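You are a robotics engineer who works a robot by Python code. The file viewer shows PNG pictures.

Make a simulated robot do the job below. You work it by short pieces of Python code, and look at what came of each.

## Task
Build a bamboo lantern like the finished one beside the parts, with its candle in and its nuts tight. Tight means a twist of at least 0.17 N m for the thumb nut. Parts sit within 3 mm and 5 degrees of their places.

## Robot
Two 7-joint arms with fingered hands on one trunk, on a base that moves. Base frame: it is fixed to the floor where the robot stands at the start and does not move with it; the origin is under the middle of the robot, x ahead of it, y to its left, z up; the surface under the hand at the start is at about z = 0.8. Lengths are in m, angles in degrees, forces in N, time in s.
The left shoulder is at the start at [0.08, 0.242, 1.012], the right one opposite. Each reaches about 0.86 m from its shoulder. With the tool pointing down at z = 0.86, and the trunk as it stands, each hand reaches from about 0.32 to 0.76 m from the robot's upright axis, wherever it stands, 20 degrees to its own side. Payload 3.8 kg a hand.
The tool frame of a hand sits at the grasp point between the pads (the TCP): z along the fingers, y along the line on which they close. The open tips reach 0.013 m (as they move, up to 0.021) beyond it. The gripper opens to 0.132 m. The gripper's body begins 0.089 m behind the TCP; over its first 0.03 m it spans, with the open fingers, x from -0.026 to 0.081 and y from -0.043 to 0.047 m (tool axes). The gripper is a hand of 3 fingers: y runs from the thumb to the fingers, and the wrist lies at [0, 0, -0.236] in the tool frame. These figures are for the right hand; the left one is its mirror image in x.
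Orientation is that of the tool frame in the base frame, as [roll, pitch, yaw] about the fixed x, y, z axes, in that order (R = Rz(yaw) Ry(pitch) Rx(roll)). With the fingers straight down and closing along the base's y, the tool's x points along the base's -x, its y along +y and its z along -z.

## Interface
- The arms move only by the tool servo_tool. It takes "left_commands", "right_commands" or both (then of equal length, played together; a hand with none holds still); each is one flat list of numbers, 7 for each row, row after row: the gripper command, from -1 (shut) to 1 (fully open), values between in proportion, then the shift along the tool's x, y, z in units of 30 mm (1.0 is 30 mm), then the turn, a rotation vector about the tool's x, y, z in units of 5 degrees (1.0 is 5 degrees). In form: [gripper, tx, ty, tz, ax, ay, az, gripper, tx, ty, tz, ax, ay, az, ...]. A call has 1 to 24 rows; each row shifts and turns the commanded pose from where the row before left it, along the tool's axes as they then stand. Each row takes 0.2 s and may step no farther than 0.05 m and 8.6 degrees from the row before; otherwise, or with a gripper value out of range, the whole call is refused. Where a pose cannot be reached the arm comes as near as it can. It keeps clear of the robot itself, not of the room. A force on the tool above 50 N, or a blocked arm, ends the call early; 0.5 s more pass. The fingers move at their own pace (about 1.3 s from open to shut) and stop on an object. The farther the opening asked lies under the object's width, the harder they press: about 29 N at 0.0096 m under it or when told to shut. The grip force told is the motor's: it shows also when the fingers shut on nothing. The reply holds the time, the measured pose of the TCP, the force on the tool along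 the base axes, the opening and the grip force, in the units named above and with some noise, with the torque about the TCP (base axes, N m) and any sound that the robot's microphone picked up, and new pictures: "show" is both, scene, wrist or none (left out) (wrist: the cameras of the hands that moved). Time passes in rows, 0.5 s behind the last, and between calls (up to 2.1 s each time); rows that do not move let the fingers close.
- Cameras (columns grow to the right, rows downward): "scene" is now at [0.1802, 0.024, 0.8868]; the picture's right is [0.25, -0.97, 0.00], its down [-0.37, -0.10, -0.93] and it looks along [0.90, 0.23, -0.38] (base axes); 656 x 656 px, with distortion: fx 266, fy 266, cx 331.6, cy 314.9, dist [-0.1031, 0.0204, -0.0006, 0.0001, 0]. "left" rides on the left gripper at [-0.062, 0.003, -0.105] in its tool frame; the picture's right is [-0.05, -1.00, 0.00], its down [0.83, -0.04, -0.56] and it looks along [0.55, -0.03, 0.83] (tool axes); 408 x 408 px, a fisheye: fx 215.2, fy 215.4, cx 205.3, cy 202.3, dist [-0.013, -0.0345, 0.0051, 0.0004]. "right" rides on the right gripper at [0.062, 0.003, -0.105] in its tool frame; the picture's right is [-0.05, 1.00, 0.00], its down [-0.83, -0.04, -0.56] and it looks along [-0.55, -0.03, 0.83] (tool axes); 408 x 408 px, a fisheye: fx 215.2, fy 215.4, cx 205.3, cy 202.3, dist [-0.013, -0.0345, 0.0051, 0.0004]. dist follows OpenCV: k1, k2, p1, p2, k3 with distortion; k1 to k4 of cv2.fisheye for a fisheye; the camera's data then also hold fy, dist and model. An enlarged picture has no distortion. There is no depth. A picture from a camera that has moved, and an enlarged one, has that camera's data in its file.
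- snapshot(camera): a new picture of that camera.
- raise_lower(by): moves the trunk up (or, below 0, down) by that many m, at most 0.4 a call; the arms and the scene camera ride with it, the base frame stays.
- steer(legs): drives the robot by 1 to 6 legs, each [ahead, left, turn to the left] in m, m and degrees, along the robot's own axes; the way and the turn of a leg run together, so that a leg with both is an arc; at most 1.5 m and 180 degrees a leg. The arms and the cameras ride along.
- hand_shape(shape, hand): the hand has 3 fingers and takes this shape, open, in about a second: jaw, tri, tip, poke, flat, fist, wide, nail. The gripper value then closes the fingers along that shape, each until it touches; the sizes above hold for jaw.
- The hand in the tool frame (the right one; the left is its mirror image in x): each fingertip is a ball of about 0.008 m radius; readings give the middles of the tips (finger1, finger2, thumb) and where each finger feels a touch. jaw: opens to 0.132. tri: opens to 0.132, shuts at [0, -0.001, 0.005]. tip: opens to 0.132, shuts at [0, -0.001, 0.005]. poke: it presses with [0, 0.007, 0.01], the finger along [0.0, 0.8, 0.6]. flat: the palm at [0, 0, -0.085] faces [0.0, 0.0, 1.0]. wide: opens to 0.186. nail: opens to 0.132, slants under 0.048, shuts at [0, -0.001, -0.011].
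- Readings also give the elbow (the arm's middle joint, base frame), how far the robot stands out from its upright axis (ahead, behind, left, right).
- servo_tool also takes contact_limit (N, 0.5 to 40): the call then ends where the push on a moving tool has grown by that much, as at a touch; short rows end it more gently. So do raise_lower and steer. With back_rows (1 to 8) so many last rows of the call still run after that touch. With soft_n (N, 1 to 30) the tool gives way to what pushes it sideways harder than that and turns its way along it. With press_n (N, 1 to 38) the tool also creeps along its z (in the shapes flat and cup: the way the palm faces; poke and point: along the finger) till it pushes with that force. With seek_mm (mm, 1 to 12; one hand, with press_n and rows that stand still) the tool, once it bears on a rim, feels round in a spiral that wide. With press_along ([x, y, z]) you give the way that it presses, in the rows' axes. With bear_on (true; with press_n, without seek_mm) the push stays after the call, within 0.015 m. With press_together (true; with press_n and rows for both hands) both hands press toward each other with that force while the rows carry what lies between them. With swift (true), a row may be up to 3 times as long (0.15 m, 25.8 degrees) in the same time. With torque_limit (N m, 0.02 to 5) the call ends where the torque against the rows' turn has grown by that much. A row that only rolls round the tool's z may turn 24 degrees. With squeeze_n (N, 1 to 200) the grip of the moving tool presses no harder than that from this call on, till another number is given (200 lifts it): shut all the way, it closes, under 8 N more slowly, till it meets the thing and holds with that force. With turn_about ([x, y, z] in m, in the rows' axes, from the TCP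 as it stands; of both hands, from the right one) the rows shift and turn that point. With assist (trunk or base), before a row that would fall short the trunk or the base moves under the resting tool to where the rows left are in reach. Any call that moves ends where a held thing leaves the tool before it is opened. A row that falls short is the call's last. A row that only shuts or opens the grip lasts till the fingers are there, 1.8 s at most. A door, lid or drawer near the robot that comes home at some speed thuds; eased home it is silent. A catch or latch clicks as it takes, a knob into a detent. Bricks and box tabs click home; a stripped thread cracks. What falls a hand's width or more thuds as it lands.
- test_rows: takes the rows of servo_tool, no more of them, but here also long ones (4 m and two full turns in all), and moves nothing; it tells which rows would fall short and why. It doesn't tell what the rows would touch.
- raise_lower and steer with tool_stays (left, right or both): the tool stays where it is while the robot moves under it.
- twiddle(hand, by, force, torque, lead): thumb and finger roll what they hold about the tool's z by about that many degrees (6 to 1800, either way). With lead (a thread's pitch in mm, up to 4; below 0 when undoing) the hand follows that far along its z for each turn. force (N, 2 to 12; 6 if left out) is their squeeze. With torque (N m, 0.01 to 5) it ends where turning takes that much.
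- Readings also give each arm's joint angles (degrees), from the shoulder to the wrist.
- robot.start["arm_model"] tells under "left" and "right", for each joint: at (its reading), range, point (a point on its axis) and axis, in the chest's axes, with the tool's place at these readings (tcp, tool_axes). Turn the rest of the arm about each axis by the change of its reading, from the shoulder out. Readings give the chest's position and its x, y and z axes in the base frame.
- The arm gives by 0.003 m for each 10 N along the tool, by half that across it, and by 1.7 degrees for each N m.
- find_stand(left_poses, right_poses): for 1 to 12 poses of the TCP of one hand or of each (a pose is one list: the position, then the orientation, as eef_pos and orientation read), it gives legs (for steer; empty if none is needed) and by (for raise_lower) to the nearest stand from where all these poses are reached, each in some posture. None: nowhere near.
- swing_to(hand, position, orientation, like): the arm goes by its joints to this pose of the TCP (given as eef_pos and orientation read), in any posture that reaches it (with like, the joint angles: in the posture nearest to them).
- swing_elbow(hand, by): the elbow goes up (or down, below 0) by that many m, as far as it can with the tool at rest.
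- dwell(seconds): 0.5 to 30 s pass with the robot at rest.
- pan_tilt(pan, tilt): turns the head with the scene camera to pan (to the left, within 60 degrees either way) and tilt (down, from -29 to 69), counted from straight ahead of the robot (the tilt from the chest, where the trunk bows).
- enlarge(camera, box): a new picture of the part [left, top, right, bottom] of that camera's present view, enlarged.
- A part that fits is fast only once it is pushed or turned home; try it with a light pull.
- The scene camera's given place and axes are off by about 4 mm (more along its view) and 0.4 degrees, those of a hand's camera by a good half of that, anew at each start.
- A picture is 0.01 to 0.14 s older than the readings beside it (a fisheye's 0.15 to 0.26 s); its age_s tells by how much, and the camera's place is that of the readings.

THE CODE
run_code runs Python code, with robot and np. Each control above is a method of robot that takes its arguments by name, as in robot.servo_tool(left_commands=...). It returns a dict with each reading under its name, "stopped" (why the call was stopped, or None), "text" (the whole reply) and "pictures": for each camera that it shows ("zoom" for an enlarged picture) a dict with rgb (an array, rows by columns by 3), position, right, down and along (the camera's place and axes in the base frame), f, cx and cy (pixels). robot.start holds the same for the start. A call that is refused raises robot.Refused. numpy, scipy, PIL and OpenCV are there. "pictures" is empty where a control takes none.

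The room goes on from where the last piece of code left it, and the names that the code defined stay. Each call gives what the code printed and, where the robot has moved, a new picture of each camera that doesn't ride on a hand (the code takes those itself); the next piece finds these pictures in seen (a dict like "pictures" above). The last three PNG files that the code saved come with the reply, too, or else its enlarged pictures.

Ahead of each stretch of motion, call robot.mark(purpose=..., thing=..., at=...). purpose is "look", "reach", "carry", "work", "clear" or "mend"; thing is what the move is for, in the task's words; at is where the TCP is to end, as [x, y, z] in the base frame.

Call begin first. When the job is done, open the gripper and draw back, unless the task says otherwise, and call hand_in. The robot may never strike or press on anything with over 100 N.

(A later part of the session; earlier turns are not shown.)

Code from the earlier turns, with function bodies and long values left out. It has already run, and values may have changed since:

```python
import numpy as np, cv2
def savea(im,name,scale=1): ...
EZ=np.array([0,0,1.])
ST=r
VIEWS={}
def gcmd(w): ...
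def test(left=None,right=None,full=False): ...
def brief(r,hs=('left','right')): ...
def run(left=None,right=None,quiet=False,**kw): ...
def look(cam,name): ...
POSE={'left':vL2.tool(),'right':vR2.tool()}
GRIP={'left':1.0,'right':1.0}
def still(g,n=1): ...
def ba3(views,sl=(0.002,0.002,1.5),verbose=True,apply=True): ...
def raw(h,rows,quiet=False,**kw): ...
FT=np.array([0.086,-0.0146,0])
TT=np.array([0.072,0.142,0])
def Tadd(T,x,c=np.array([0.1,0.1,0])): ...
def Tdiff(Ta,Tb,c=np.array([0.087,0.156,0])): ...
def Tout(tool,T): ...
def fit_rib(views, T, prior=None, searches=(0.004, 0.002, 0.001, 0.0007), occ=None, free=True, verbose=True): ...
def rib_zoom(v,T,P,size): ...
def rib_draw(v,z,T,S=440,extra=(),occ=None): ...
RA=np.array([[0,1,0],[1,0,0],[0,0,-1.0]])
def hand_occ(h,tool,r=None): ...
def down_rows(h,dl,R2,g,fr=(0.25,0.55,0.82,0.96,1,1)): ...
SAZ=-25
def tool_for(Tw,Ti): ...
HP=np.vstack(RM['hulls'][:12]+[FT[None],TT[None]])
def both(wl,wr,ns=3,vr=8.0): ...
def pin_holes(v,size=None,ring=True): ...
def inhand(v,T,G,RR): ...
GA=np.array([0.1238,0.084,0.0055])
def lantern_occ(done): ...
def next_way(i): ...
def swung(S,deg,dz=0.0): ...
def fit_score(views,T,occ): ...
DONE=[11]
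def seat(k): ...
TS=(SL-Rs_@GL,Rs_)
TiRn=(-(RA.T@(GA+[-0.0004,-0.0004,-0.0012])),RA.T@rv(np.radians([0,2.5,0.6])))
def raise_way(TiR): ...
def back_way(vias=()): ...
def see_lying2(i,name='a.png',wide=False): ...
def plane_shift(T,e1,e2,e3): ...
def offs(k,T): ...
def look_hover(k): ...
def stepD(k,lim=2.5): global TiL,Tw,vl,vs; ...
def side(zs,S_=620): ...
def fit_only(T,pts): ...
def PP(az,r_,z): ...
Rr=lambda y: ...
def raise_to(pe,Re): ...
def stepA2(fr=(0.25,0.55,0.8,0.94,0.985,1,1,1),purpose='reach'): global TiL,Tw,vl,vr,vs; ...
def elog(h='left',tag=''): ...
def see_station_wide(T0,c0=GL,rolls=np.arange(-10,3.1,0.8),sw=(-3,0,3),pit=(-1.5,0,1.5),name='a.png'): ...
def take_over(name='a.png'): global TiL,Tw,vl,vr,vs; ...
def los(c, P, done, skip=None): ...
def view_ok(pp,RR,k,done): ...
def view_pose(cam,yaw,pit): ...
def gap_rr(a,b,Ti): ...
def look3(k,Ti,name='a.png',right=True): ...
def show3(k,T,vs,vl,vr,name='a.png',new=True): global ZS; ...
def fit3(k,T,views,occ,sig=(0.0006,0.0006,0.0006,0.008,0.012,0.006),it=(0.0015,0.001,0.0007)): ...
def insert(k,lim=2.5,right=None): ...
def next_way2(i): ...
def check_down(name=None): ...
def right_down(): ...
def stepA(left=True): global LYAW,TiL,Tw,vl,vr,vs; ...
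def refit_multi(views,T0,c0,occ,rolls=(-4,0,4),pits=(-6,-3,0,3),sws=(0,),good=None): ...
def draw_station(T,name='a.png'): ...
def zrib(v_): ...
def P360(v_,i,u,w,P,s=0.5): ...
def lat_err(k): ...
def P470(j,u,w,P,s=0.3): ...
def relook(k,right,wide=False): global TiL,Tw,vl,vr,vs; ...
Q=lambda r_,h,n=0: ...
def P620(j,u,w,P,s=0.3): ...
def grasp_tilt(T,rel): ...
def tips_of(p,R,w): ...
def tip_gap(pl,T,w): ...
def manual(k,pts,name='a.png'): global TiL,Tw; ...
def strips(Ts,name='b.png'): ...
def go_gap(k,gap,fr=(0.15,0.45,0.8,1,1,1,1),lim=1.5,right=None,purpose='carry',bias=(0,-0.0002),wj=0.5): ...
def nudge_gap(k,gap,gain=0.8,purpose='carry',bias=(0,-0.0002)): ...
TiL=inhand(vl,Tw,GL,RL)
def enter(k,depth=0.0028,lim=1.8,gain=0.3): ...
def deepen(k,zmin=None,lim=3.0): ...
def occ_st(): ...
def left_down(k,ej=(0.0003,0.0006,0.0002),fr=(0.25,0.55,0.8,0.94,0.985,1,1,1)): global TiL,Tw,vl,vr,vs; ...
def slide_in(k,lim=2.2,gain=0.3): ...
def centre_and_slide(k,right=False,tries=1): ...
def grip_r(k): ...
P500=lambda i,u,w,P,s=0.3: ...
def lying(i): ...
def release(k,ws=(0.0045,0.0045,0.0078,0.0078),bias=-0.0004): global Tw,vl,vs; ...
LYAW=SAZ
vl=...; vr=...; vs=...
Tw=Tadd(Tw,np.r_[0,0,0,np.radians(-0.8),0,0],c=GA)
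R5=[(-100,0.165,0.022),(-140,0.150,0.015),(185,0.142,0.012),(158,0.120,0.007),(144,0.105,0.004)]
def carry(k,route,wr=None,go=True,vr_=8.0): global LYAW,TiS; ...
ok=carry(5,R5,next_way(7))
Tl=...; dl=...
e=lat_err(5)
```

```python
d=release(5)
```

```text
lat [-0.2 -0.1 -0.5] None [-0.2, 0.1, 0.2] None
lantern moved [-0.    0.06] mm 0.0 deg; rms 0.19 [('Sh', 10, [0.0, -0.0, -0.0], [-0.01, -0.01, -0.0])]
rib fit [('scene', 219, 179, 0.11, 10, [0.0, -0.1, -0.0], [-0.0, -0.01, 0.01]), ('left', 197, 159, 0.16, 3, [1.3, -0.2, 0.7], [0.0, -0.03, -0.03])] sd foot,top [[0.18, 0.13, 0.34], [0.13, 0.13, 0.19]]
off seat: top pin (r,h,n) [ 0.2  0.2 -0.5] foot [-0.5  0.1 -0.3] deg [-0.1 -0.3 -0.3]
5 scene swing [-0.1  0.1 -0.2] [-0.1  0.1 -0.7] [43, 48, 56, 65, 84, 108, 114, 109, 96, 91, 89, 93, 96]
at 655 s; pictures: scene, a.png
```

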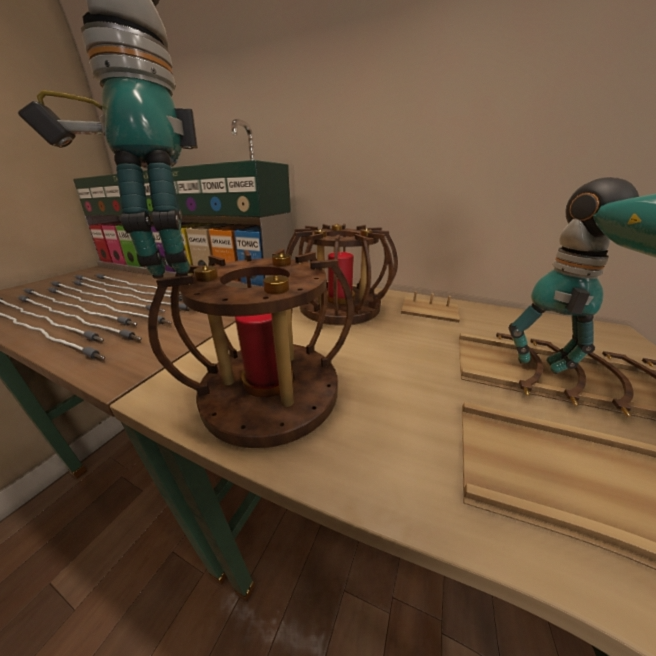

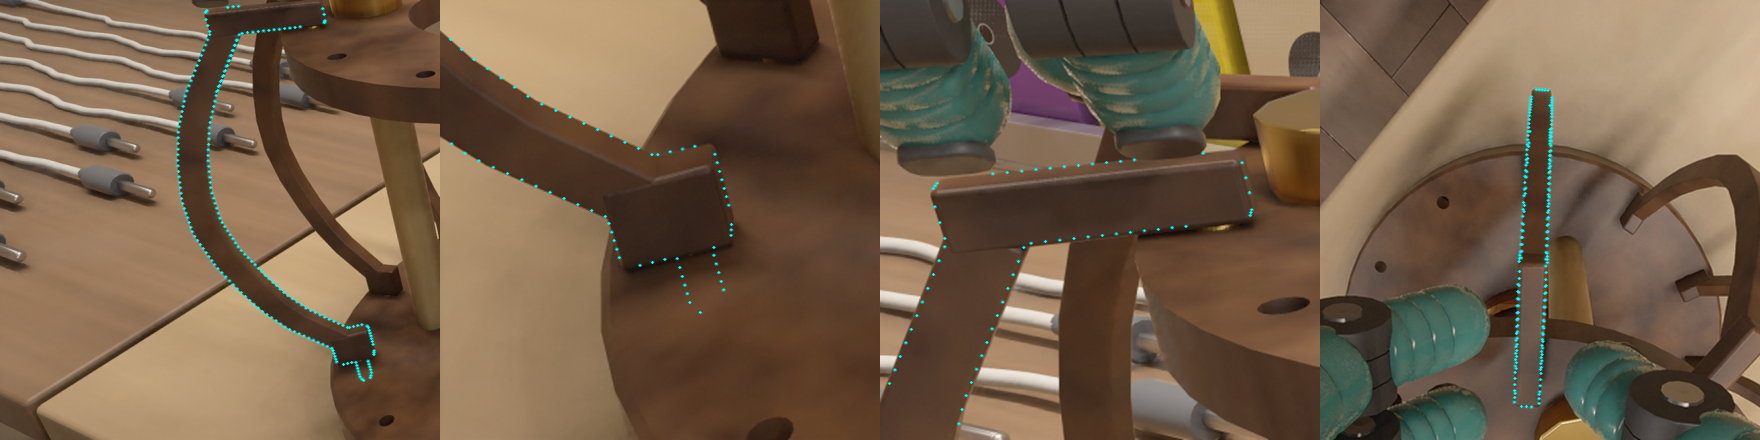

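```python
WR=0.0033
def stepA(left=True):
    global Tw,vs,vl,vr,TiL,LYAW
    g0=GRIP['right']; GRIP['right']=gcmd(WR); wl_=back_way() if left else None; wr_=raise_way(TiRn)
    a,b=both(wl_,wr_,ns=3); kw={}
    if not test(left=a,right=b): GRIP['right']=g0; return False
    if len(a or b)>25:
        for vr_ in np.arange(8.5,14,0.5):
            a,b=both(wl_,wr_,ns=3,vr=vr_)
            if len(b)<=24: break
        kw={'swift':True}; print('swift',vr_,len(b))
    a=a[:24] if a else None; b=b[:24]
    zz=[(Tout((p,R),TiRn)[0]+HP@Tout((p,R),TiRn)[1].T)[:,2].min() for p,R,g in b]
    if min(zz[5:])<0.835 or min(zz)<zz[0]-0.001: GRIP['right']=g0; print('path',np.round(zz,3)); return False
    robot.mark(purpose='reach',thing='rib',at=list(POSE['right'][0]))
    r=raw('right',still(gcmd(WR),1),squeeze_n=14,quiet=True); t=r.get('right_touch'); print('right',r['right_gripper_width'],r['right_finger_force'],t)
    if r['right_finger_force']<3 or r['right_gripper_width']<0.003 or not t or sum(x is not None for x in t)<3: print('right does not hold'); return False
    robot.mark(purpose='carry',thing='rib',at=list(tool_for(TS,TiRn)[0]))
    r=run(left=a,right=b,quiet=True,**kw); LYAW=SAZ
    if r['stopped'] or not r.get('right_touch'): brief(r); return False
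    print('q',r['right_joint angles'],r['left_joint angles'],r['right_gripper_width'],r['right_finger_force'],r['right_touch']); elog('left','station hover')
    Tw,vs,vl,vr=see_station_wide(Tout(POSE['right'],TiRn),c0=GA,rolls=np.arange(-2,3.1,1.0),sw=(0,),pit=(-7,-6,-5,-4,-3,-2,-1,0,1,2)); inhand(vr,Tw,GA,RA); print('score',round(fit_score([vs,vl,vr],Tw,occ_st()))); return True
ok=check_down() and stepA(); print(ok)
```

```text
right TCP in rib (r,h,n) - nominal [ 0.8 -0.3 -0.8] rib rot [ 0.04 -0.14 -0.12]
rows 27 | every row is in reach
swift 9.5 24
right 0.0079 11.2 [[0.0111, 0.0041, 0.0042], [-0.0105, 0.0043, 0.0042], [0.0007, -0.004, 0.0031]]
q [6.5, 41.4, -19.7, 124.6, -143.8, 12.2, -87.3] [112.6, 19.2, -71.9, 70.1, -77.9, 95.6, -63.7] 0.0071 10.9 [[0.0111, 0.0039, 0.0046], [-0.0098, 0.0039, 0.0049], [0.0015, -0.0052, 0.0031]]
left station hover reading - command [-0.1 -0.1  0.6]
[[193.5, 2.0, 0.0, -2.0], [198.5, 3.0, 0.0, -1.0], [227.9, 2.0, 0.0, -1.0]]
rib fit [('scene', 202, 192, 0.15, 8, [0.1, -0.1, -0.0], [0.0, -0.0, 0.01]), ('left', 134, 126, 0.05, 1, [0.7, -0.1, 0.3], [-0.01, -0.02, -0.02]), ('right', 258, 179, 0.16, 1, [0.6, 1.3, 0.9], [0.0, -0.03, -0.02])] sd foot,top [[0.17, 0.13, 0.15], [0.21, 0.13, 0.18]]
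right TCP in rib (r,h,n) - nominal [-0.4 -1.1 -1.2] rib rot [0.81 2.36 0.01]
score 452
True
at 662 s; pictures: scene, a.png
```

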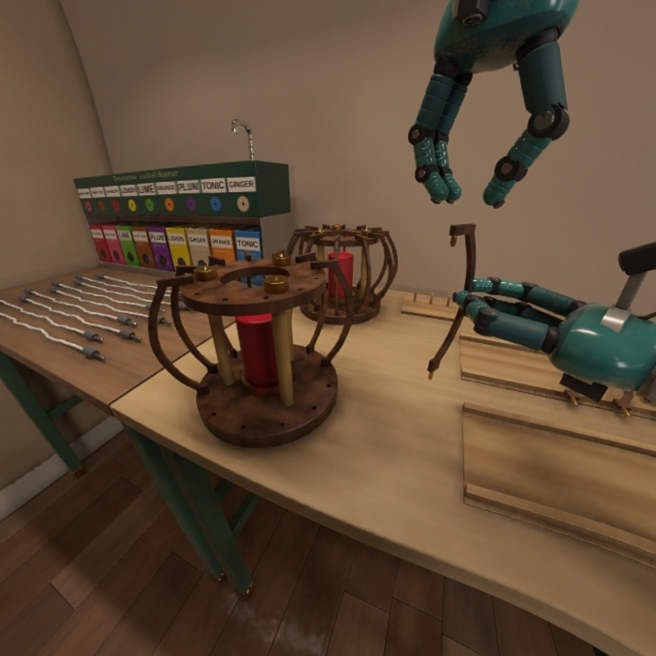

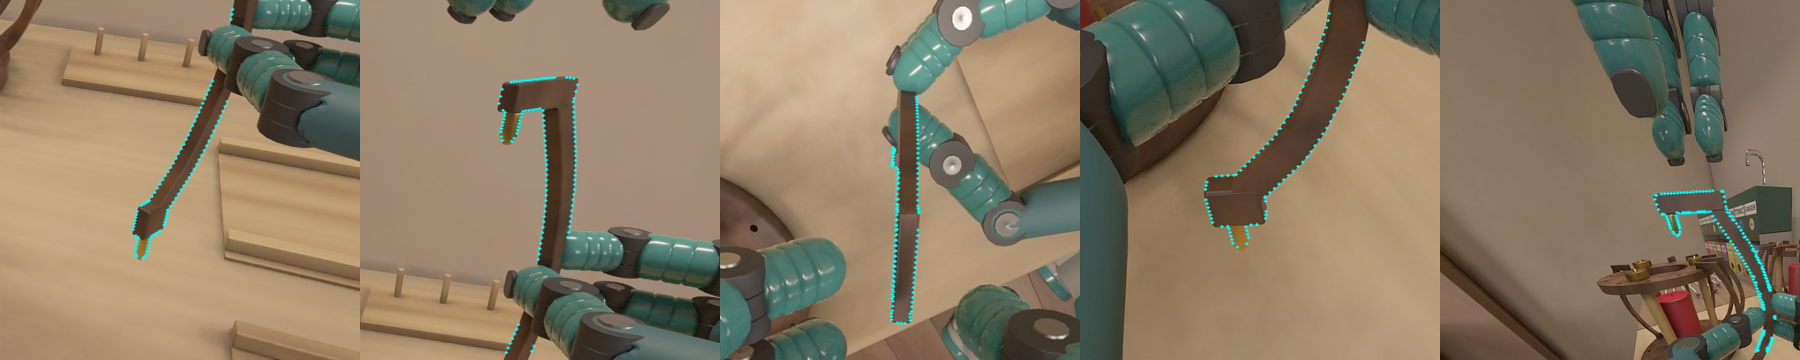

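```python
def look_hover(k):
    vs=look('scene','Sh'); vl=look('left','Lh'); pin_holes(vs); ba3([vs],sl=(0.0003,0.0003,0.1),verbose=False); pin_holes(vl,80)
    try: ba3([vl],sl=(1e-6,1e-6,1e-4),apply=False)
    except Exception as e: print('no holes in the left view')
    return vs,vl
ok=left_down(6); print(ok)
if ok: ok=take_over(); print(ok)
R6=[(-100,0.168,0.022),(-135,0.150,0.015),(202,0.138,0.010),(182,0.116,0.006),(173,0.104,0.003)]
if ok: carry(6,R6,next_way(8),go=False)
```

```text
rows 8 | every row is in reach
left grasp reading - command [-0.2  0.1 -1.6]
rib fit [('scene', 198, 185, 0.15, 8, [0.0, 0.0, 0.0], [-0.01, -0.0, 0.01]), ('left', 161, 160, 0.06, 2, [0.2, 0.0, 0.8], [0.04, -0.02, 0.01]), ('right', 213, 149, 0.16, 1, [0.5, 1.2, 1.1], [-0.0, -0.03, -0.04])] sd foot,top [[0.19, 0.13, 0.15], [0.21, 0.13, 0.18]]
left TCP in rib (r,h,n) - nominal [-2.2 -0.2  0.6] rib rot [-0.05  0.14 -0.12]
off target [-1.  -0.8  0.3] score 418
True
left 0.0008 12.0 [[-0.0115, 0.004, 0.005], [0.0114, 0.0044, 0.0049], [-0.0002, -0.002, 0.0033]] [0.0, -0.7, 0.6] [-0.8, -0.9, -0.9]
[[212.9, -0.2, 0.0, 0.0], [214.6, -1.0, 0.0, 0.0], [242.5, -1.8, 0.0, 0.0]]
rib fit [('scene', 161, 151, 0.17, 8, [-0.1, 0.0, 0.1], [-0.02, -0.01, -0.01]), ('left', 177, 175, 0.06, 1, [0.2, 0.1, 0.4], [0.05, -0.01, -0.0]), ('right', 281, 176, 0.19, 1, [0.7, 1.3, 0.6], [0.01, -0.01, -0.01])] sd foot,top [[0.18, 0.17, 0.15], [0.21, 0.16, 0.18]]
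left TCP in rib (r,h,n) - nominal [-2.3 -0.7  0.9] rib rot [-2.07  1.56 -0.35]
[[-0.0119, 0.0102, 0.0049], [0.0117, 0.008, 0.0055], [0.0002, -0.0094, 0.0043]] [[-0.0123, 0.0045, 0.0052], [0.0116, 0.0032, 0.0045], [0.0001, -0.002, 0.005]] 0.0002 12.2
True
bow 0.0
32 [65, 65, 63, 61, 59, 56, 54, 53, 51, 49, 45, 38, 34, 33, 34, 38, 42, 41, 40, 39, 38, 37, 33, 27, 23, 17, 8, 6, 5, 5, 5, 5] [9, 20, 33, 43, 57, 74] 9
rows 32 | every row is in reach
swift 11.5 24 [65, 65, 62, 59, 56, 53, 50, 46, 37, 33, 35, 41, 41, 39, 38, 35, 27, 20, 8, 6, 5, 5, 5, 5]
at 667 s; pictures: scene, a.png
```

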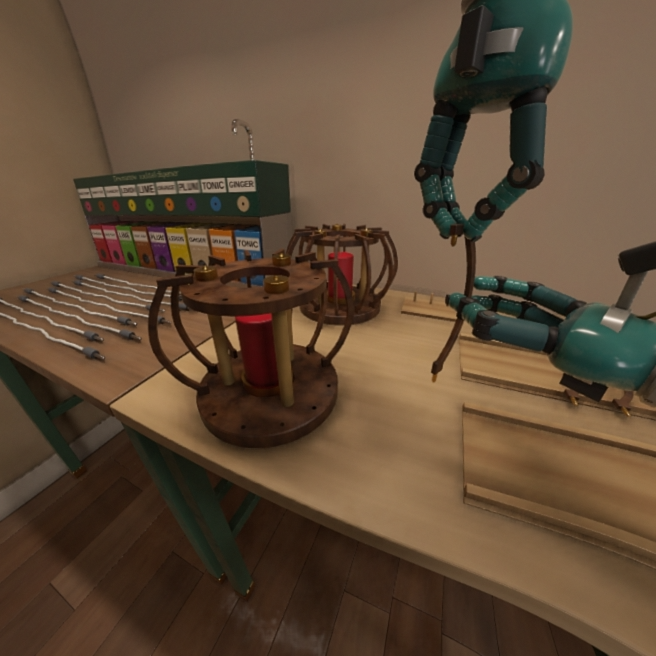

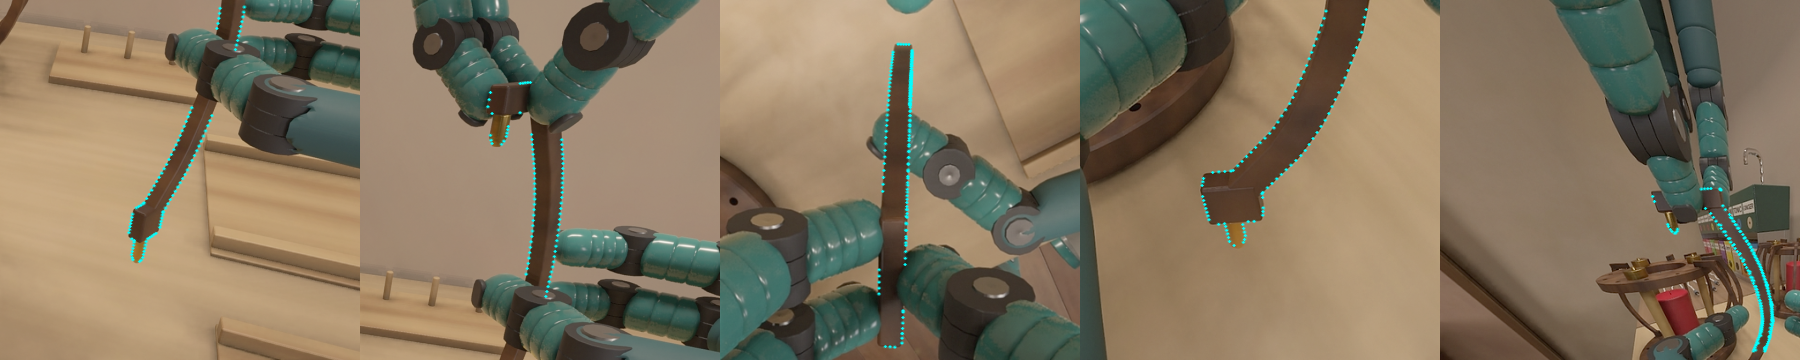

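```python
def rest(s=0.5):
    r=robot.dwell(seconds=s); ST.update({k_:v_ for k_,v_ in r.items() if k_ not in ('pictures','text')}); return r
ok=carry(6,R6,next_way(8)); print(ok)
if ok: rest(); Tl,dl=see_lying2(8,'b.png'); print(dl,ST['right_joint angles']); relook(6,False); print(np.round(lat_err(6),4))
```

```text
bow 0.0
32 [65, 65, 63, 61, 59, 56, 54, 53, 51, 49, 45, 38, 34, 33, 34, 38, 42, 41, 40, 39, 38, 37, 33, 27, 23, 17, 8, 6, 5, 5, 5, 5] [9, 20, 33, 43, 57, 74] 9
rows 32 | every row is in reach
swift 11.5 24 [65, 65, 62, 59, 56, 53, 50, 46, 37, 33, 35, 41, 41, 39, 38, 35, 27, 20, 8, 6, 5, 5, 5, 5]
None q [107.3, 65.5, -89.0, 113.4, -73.5, 78.0, 121.5] [[-0.0119, 0.0102, 0.0049], [0.0117, 0.008, 0.0055], [0.0002, -0.0094, 0.0043]] 0.0002 11.7
left hover reading - command [-2.2  0.6 -1. ]
True
[(172, 0, 0, 0.0), (152, 0, 0, -1.5), (124, 1.5, 0, 0.0), (104, -1.5, 0, 0.0), (94, -1.5, 0, -1.5)]
rib fit [('right', 292, 204, 0.17, 0, [0.0, 0.0, 0.0], [0.0, 0.0, 0.0])] sd foot,top [[0.08, 0.07, 0.19], [0.07, 0.06, 0.21]]
vs nominal [-0.4  0.3  0. ] [ 0.1   0.03 -0.1 ] score 221.62888680012958
[-0.      0.0011 -0.0222] [52.3, 48.9, -24.2, 71.2, -122.7, 100.2, -56.2]
lantern moved [-0. -0.] mm -0.0 deg; rms 0.44 [('Lh', 2, [0.8, 0.3, 0.8], [0.0, -0.02, 0.01])]
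foot [ 1.6  5.9 -0.9] top [ 1.8 10.5 -0.7] deg [ 0.06 -0.14 -0.03]
cost 23.6 pts [ 1.  -1.5  0.2 -0.9 -0.7  0.2]
foot [2.4 5.  0.6] top [ 2.4  9.6 -0.6] deg [-0.37 -0.64  0.04]
left TCP in rib (r,h,n) - nominal [-2.9  0.2  0.8] rib rot [-2.5   1.07 -0.27]
score 194
[0.0024 0.0024 0.0012 0.005 ]
at 672 s; pictures: scene, b.png, a.png
```

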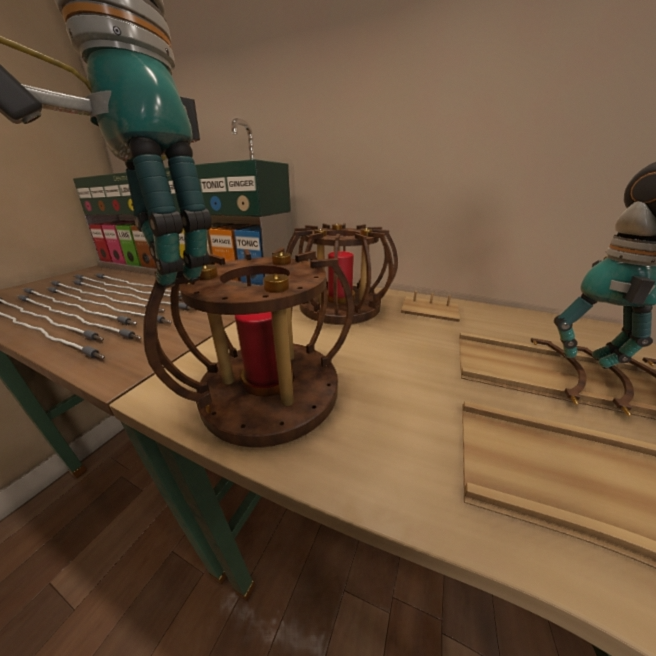

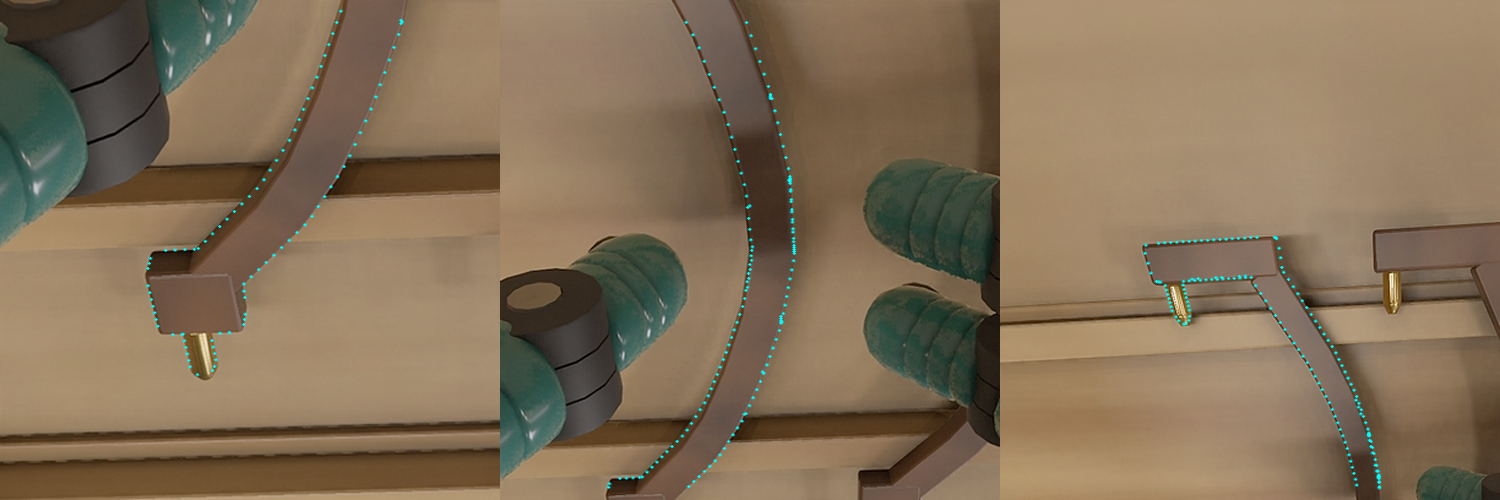

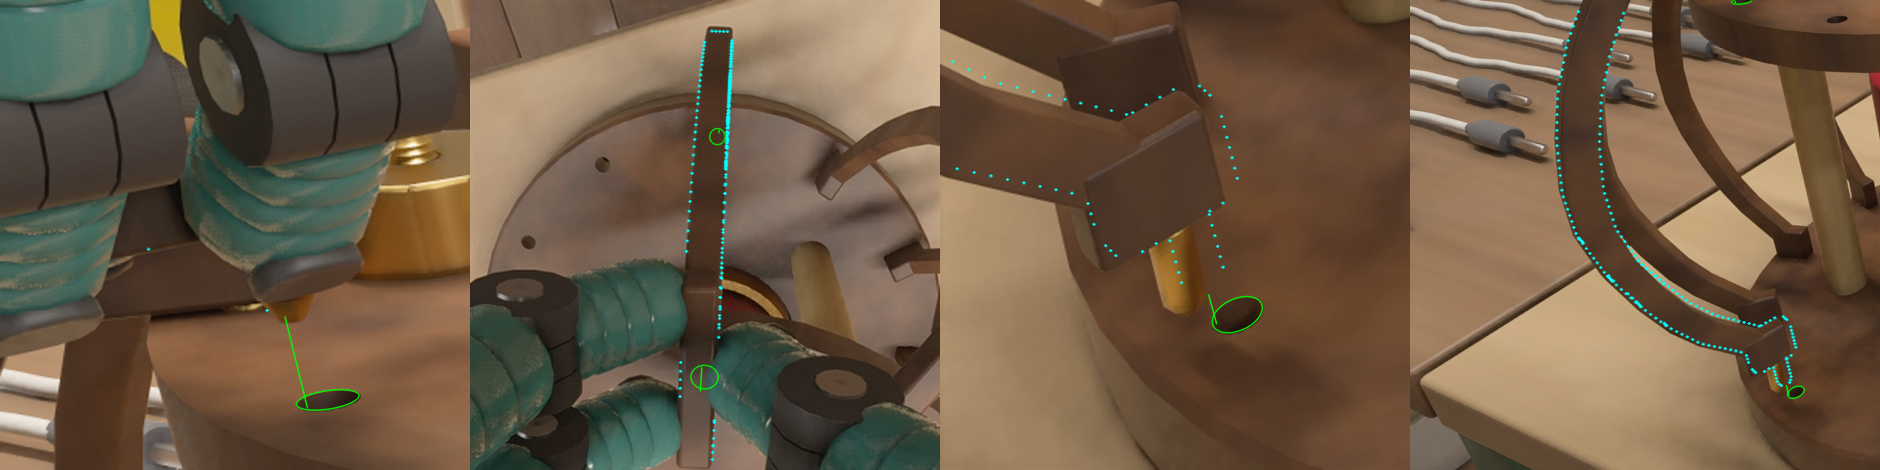

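```python
manual(6,[P470(2,243,309,FT),P470(0,292,317,TT),P470(1,249,27,(0.1284,0.08,0),0.4),P470(1,230,290,(0.1028,0.1604,0),0.4)])
```

```text
[-0.1  0.2 -0.1 -0.2  0.1  0.6 -0.1 -0.3]
cost 23.8 pts [ 0.9 -0.7 -0.1 -0.1  0.   1.2  0.3 -0.3 -0.  -0.1  0.1 -0.   0.2 -0.1]
foot [5.2 5.2 0.6] top [ 1.8  9.4 -0.7] deg [-0.4  -0.66  1.31]
left TCP in rib (r,h,n) - nominal [-1.8  0.1  0.8] rib rot [-2.51  1.07  1.  ]
score 284
tip in rib [ 98.2 156.6  -9.4]
tip in rib [ 74.5 156.3  -7.6]
tip in rib [ 85.7 156.6  10. ]
at 672 s; pictures: a.png
```

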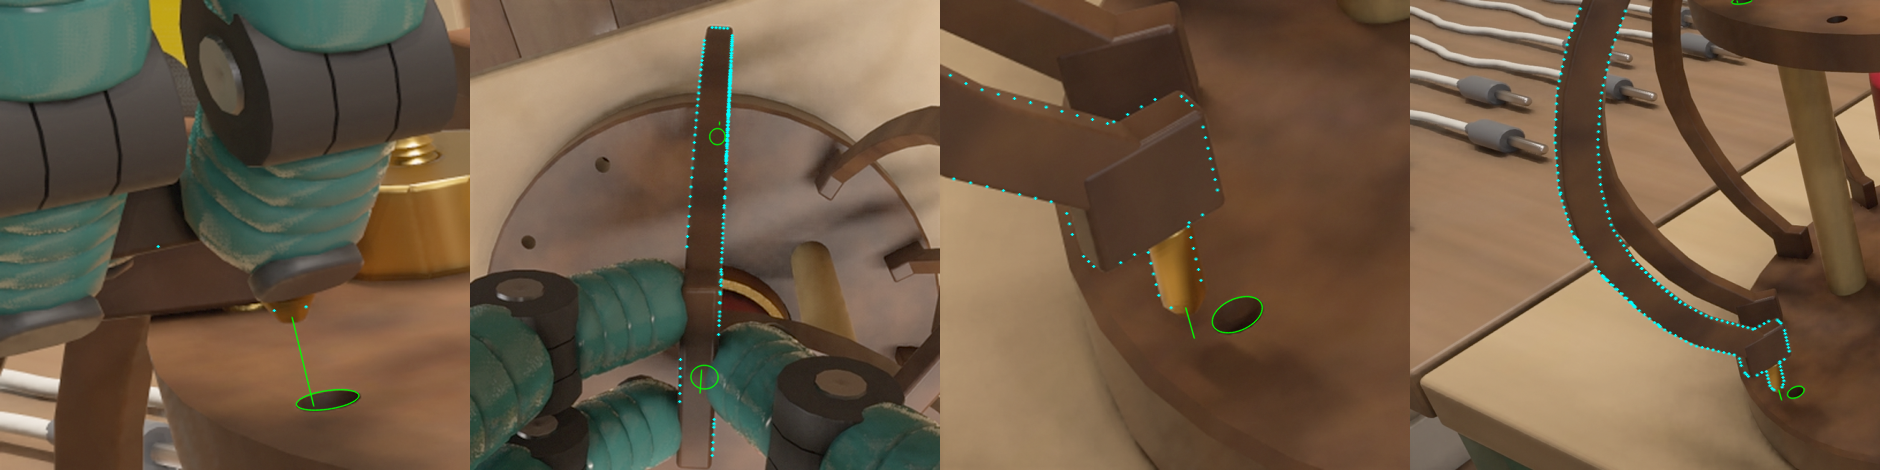

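```python
go_gap(6,0.002,fr=(0.2,0.55,0.85,1,1,1),right=down_rows('right',dl-0.0005*EZ,Tl[1]@RA,GRIP['right']),bias=(0,0),wj=0.5,lim=2.0); relook(6,False); e=lat_err(6); print(np.round(e,4))
```

```text
None [0.0, 0.5, -1.3] [[-0.0119, 0.0102, 0.0049], [0.0117, 0.008, 0.0055], [0.0002, -0.0094, 0.0043]] 0.0002 11.5
left gap reading - command [-0.3  0.5 -0.4]
lantern moved [-0. -0.] mm 0.0 deg; rms 0.31 [('Lh', 2, [0.5, 0.3, 0.1], [0.03, -0.02, -0.0])]
foot [0.  1.5 0.5] top [ 0.3  6.1 -0. ] deg [-0.22  0.34 -0.07]
cost 17.5 pts [ 0.5  0.   0.  -0.   0.  -0.7]
foot [-0.4  1.5  0.5] top [0.6 6.2 0. ] deg [-0.22  0.36 -0.3 ]
left TCP in rib (r,h,n) - nominal [-2.1  0.   0.8] rib rot [-2.52  1.08  0.77]
score 280
[0.0006 0.0005 0.0011 0.0015]
at 674 s; pictures: scene, a.png
```

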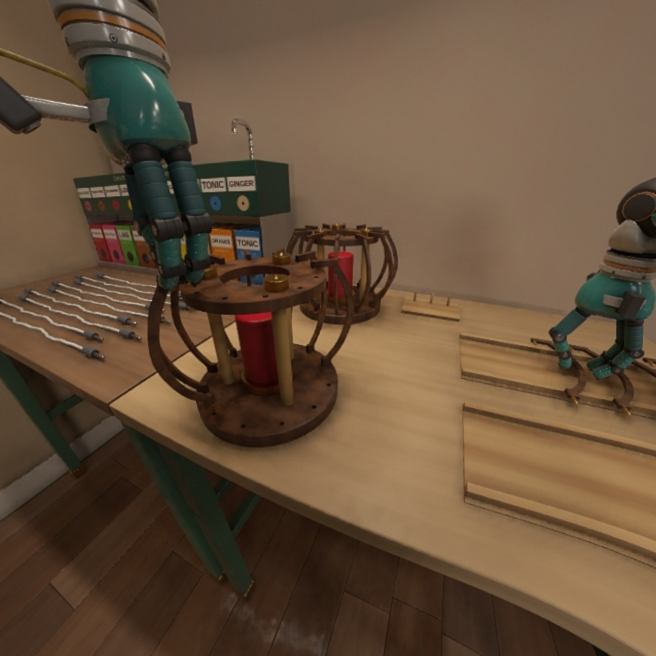

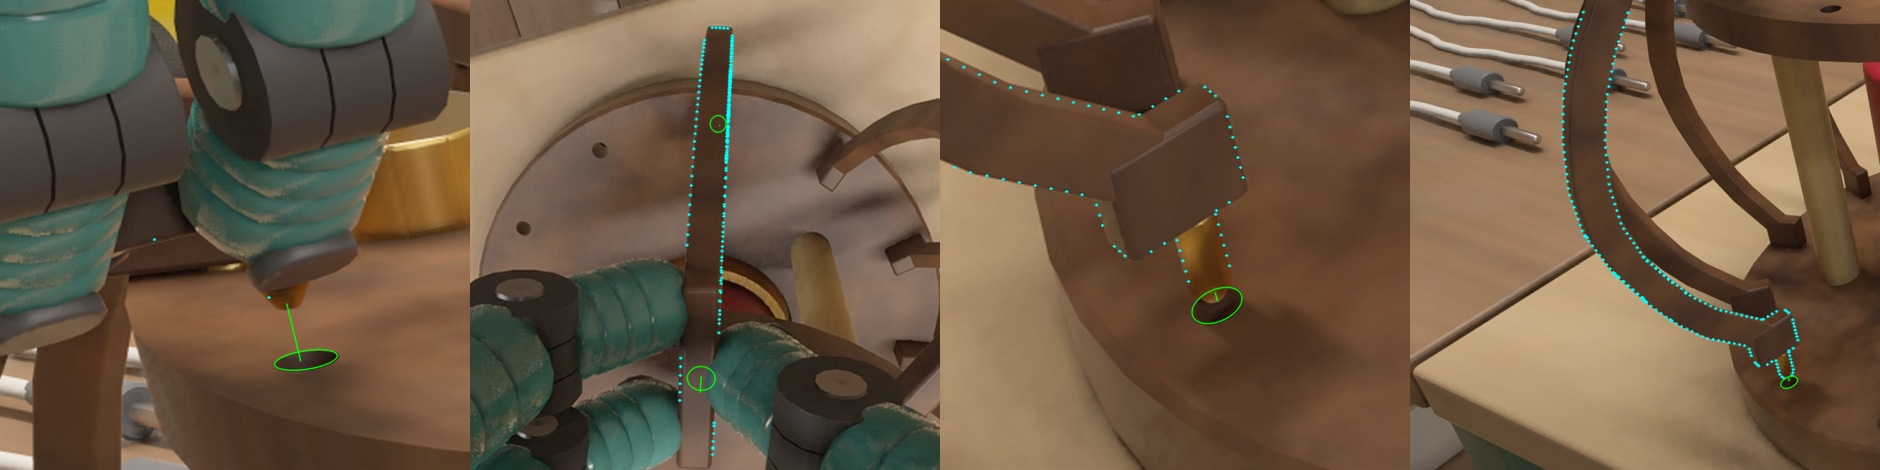

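```python
print(centre_and_slide(6))
```

```text
slide 0.0106 None [-1.5, -0.3, 0.3] [[-0.0124, 0.0079, 0.0035], [0.012, 0.0084, 0.0054], [0.0005, -0.007, 0.0046]] 0.0001
left in reading - command [-0.1  0.6  0.4]
lantern moved [-0. -0.] mm -0.0 deg; rms 0.50 [('Lh', 1, [1.1, 0.0, 0.3], [-0.0, -0.02, 0.01])]
foot [-1.8 -8.1  0.2] top [-1.  -3.4 -0.1] deg [-0.14  0.32 -0.24]
cost 13.8 pts [ 0.9 -0.1  0.2 -0.1  0.1  0.6]
foot [-0.6 -8.2  0.5] top [-0.4 -3.6  0.1] deg [-0.19  0.39 -0.03]
left TCP in rib (r,h,n) - nominal [-2.7  0.1  0.7] rib rot [-2.57  1.15  0.98]
score 262
True
at 675 s; pictures: scene, a.png
```

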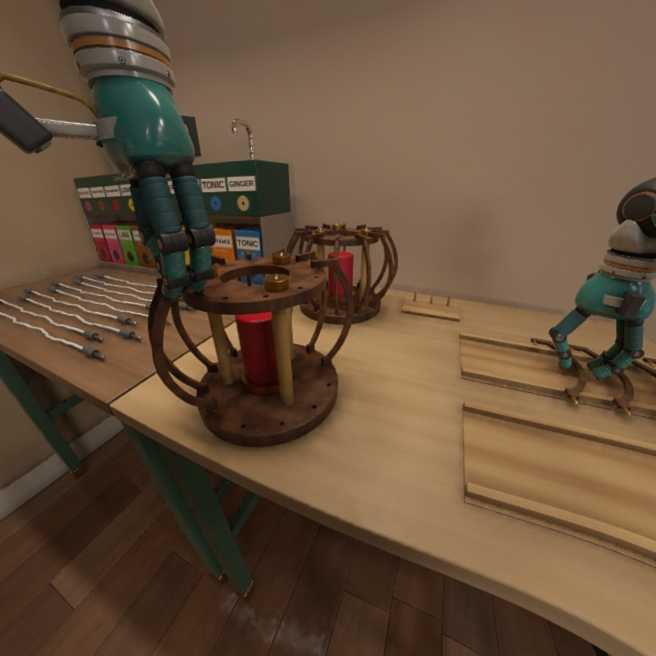

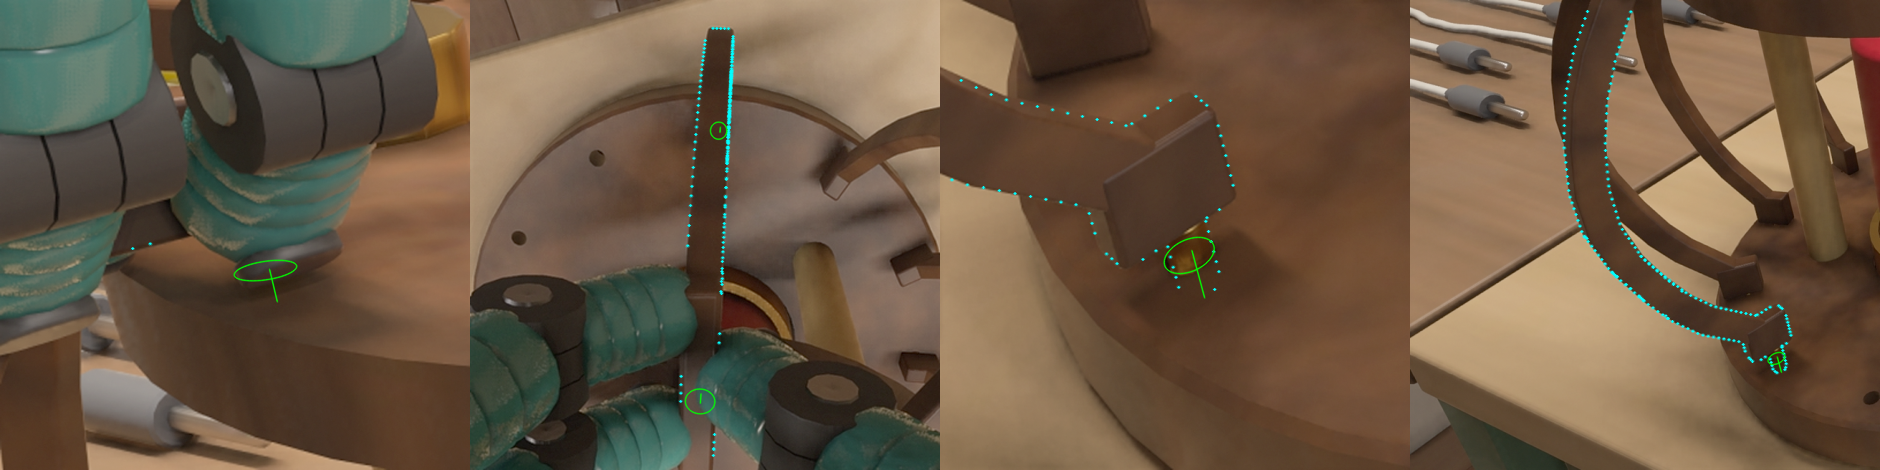

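```python
def see_seated(k,name='a.png',dzs=(0,0.0015,0.003)):
    vs,vl=look_hover(k); S=seat(k)
    zs=[rib_zoom(vs,S,P,s) for P,s in (((0.115,0.08,0),170),((0.088,0.005,0),45),((0.085,0.153,0),60))]
    zl=[rib_zoom(vl,S,P,s) for P,s in (((0.10,0.14,0),130),)]
    occ=np.vstack([hand_occ('left',vl.tool()),lantern_occ([j for j in DONE if j!=k])])
    c=[(fit_score([vs,vl],swung(S,a,0.0),occ),a) for a in np.arange(-9,9.1,1.0)]; a=max(c)[1]
    c=[(fit_score([vs,vl],swung(S,a,dz),occ),dz) for dz in dzs]; T=swung(S,a,max(c)[1])
    T=fit_rib([vs,vl],T,prior=(None,T,[0.0006,0.003,0.001,0.006,0.05,0.005]),occ=occ,searches=(0.0015,0.001,0.0007))
    d=Tdiff(S,T,np.array([0.072,0.152,0])); df=Tdiff(S,T,np.array([0.0861,0,0])); print('off seat: top pin (r,h,n)',(d[:3]*1000).round(1),'foot',(df[:3]*1000).round(1),'deg',np.degrees(d[3:]).round(1))
    if name: savea(np.hstack([rib_draw(vv,z,T,440,occ=occ) for vv,Z in ((vs,zs),(vl,zl)) for z in Z]),name,1)
    return T,vs,vl
d=release(6)
```

```text
lat [-0.9  0.1 -0.8] None [0.7, 0.8, -0.4] None
lantern moved [-0.  0.] mm -0.0 deg; rms 0.76 [('Lh', 2, [1.8, -0.2, 0.3], [0.0, -0.05, 0.01])]
rib fit [('scene', 228, 181, 0.14, 8, [0.1, 0.0, -0.0], [-0.01, -0.01, 0.0]), ('left', 258, 235, 0.07, 2, [2.2, -0.4, 0.1], [0.02, -0.02, 0.01])] sd foot,top [[0.14, 0.15, 0.17], [0.13, 0.15, 0.18]]
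off seat: top pin (r,h,n) [ 0.5 -0.   0.1] foot [-0.4 -0.1 -0.1] deg [-0.   1.  -0.3]
6 scene swing [-0.   0.9 -0.1] [ 0.3  0.1 -0.5] [57, 70, 83, 95, 111, 119, 126, 132, 117, 113, 107, 103, 88]
at 678 s; pictures: scene, a.png
```

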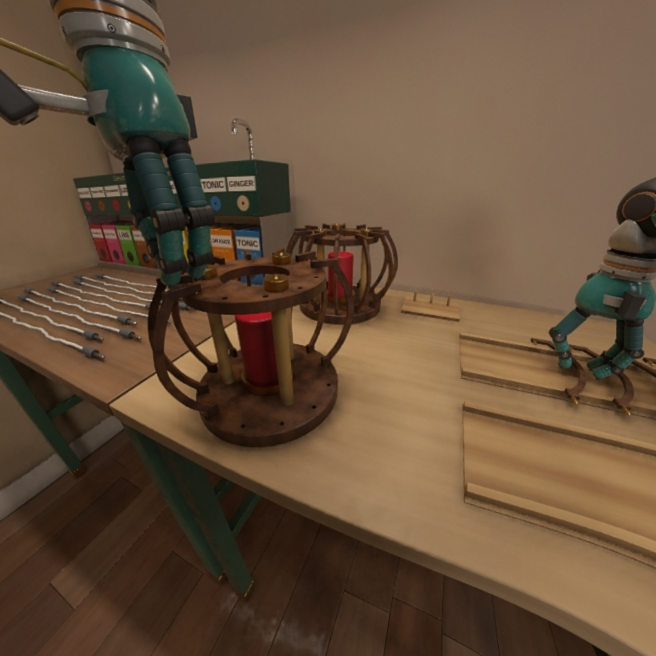

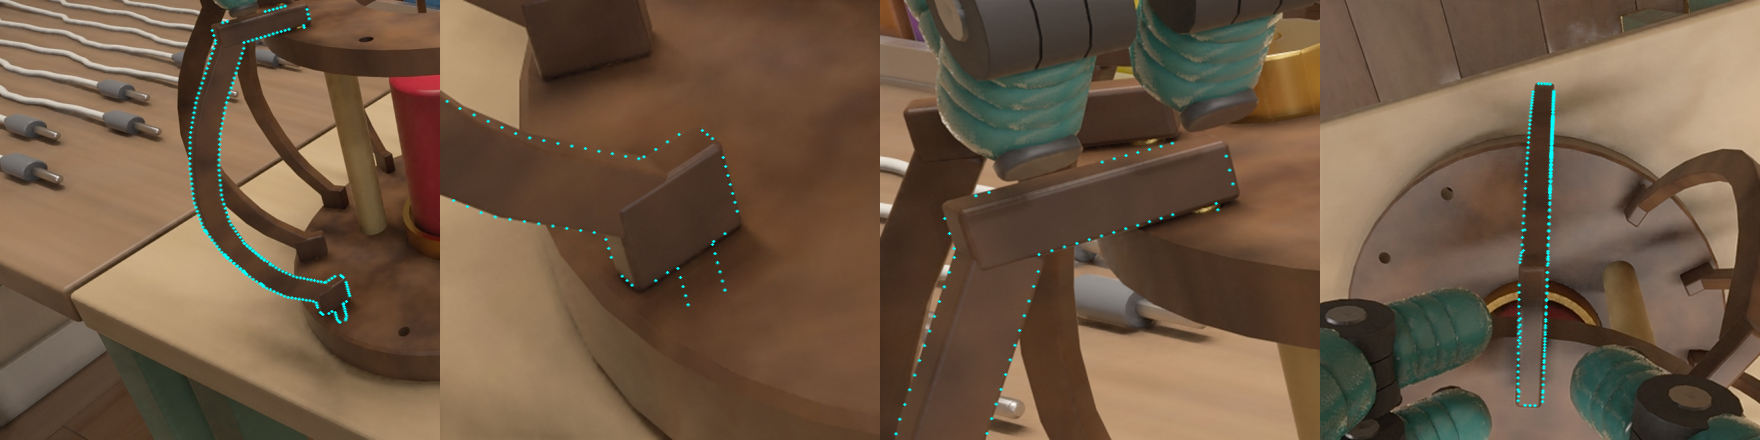

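```python
ok=check_down() and stepA(); print(ok)
```

```text
right TCP in rib (r,h,n) - nominal [0.2 0.4 1.6] rib rot [ 0.26  0.18 -0.46]
rows 31 | every row is in reach
swift 11.0 24
right 0.007 8.7 [[0.0113, 0.0035, 0.0049], [-0.0105, 0.0049, 0.0049], [0.0009, -0.0048, 0.005]]
t 681.5 stopped: stopped in row 6 (right hand): the held thing left the tool; the commanded pose is now the measured one
  left [0.2218 0.3753 1.0461] [178.1  -0.5 -30.6] F [0.5, -1.0, -0.2] T [-0.03, -0.03, 0.01] w 0.0267 f 0.0 q [110.1, 59.0, -83.4, 107.9, -70.2, 83.7, 105.8]
  right [ 0.5358 -0.0244  0.8418] [179.9  -0.8   5.9] F [0.0, 1.0, 0.3] T [-0.04, -0.04, 0.02] w 0.0043 f 0.0 q [51.9, 49.3, -25.2, 72.3, -122.4, 98.9, -54.8]
  > left joints allow a turn about the tool's z of: [280.0, -70.0]
  > right joints allow a turn about the tool's z of: [250.0, -120.0]
  > stopped in row 6 (right hand): the held thing left the tool; the commanded pose is now the measured one
False
at 682 s; pictures: scene, 4504_zoom.png, 4505_zoom.png, 4506_zoom.png
```

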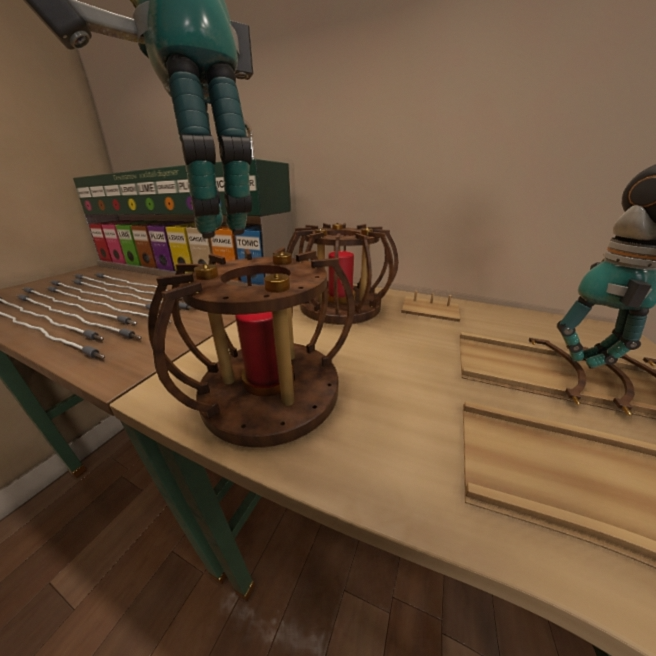

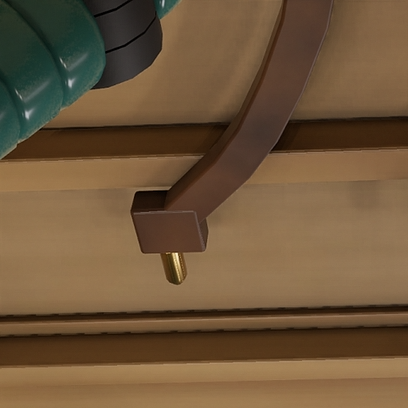

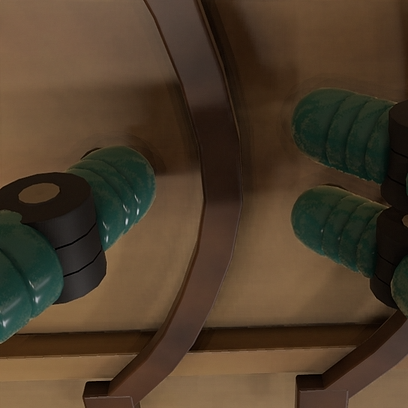

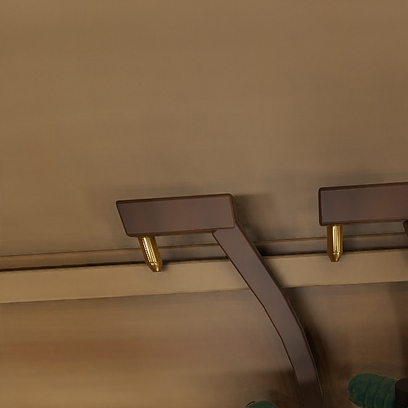

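```python
print(POSE['left'][0],POSE['right'][0],GRIP,ST.get('sound'))
Tl,dl=see_lying2(8,'a.png'); print(dl)
```

```text
[0.2218 0.3753 1.0461] [ 0.5358 -0.0244  0.8418] {'left': -0.5757575757575757, 'right': -0.95} None
[(56, -1.5, 0, -1.5), (55, -1.5, 0, 0.0), (52, 1.5, 0, -1.5), (51, 0, 0, -1.5), (48, -1.5, 0, 1.5)]
rib fit [('right', 115, 65, 0.23, 0, [0.0, 0.0, 0.0], [0.0, 0.0, 0.0])] sd foot,top [[0.15, 0.09, 0.43], [0.17, 0.08, 0.36]]
vs nominal [-1.3  0.2  0. ] [-0.04 -0.   -0.94] score 70.87245454846385
[ 0.0004 -0.002  -0.0186]
at 682 s; pictures: a.png
```

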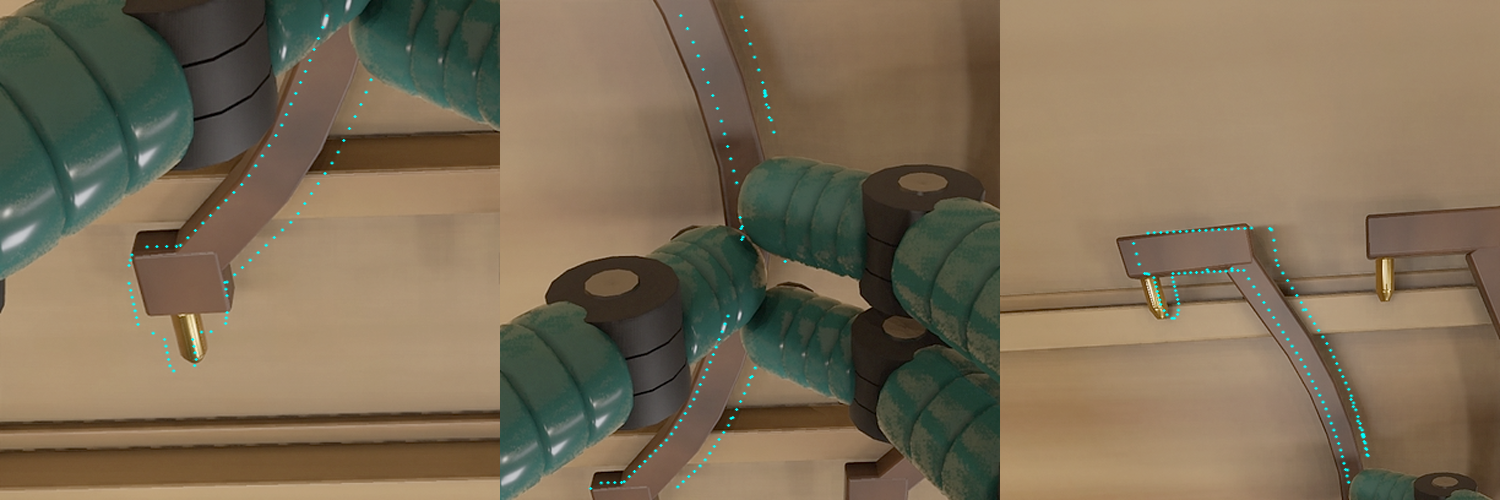

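```python
v=VIEWS['RL']; zs=zrib(v); occ=hand_occ('right',v.tool())
P500=lambda i,u,w,P,s=0.3: (v,zs[i],(u*620/500,w*620/500),P,(s,s))
pts=[P500(0,196,362,FT),P500(2,161,318,TT),P500(2,116,237,(0.0678,0.1604,0.003)),P500(2,248,224,(0.1028,0.1604,0.003)),P500(0,144,315,(0.0806,-0.0002,0.003)),P500(0,230,312,(0.095,-0.0002,0.003))]
T=fit_only(Tl,pts); print(Tdiff(lying(8),T,GA)[:3]*1000,np.degrees(Tdiff(lying(8),T)[3:]))
d=Tdiff(lying(8),T,GA); T=Tadd(lying(8),np.r_[d[:2],0,0,0,d[5]],c=GA)
T=fit_rib([v],T,prior=(None,T,[0.002,0.002,0.0007,0.004,0.004,0.02]),occ=occ,free=False,searches=(0.0015,0.001,0.0007)); print(Tdiff(lying(8),T,GA)[:3]*1000,np.degrees(Tdiff(lying(8),T)[3:]),fit_score([v],T,occ))
savea(np.hstack([rib_draw(v,z,T,500,occ=occ) for z in zs]),'a.png',1); Tl=T; dl=(T[0]+T[1]@GA)-v.tool()[0]; print(dl)
```

```text
[-1.4 -1.5 -0.2 -0.5  0.5  0.4 -0.4 -0.2  1.5  1.6 -0.1  0.3]
[-4.0187  2.7441 -4.3024] [-0.7957  0.6461  1.5296]
rib fit [('right', 208, 132, 0.2, 0, [0.0, 0.0, 0.0], [0.0, 0.0, 0.0])] sd foot,top [[0.09, 0.09, 0.21], [0.08, 0.08, 0.27]]
[-4.5945  2.9687 -2.9033] [ 0.0493 -0.0236  1.9204] 153.1636702438086
[ 0.0028  0.0016 -0.0216]
at 682 s; pictures: a.png
```

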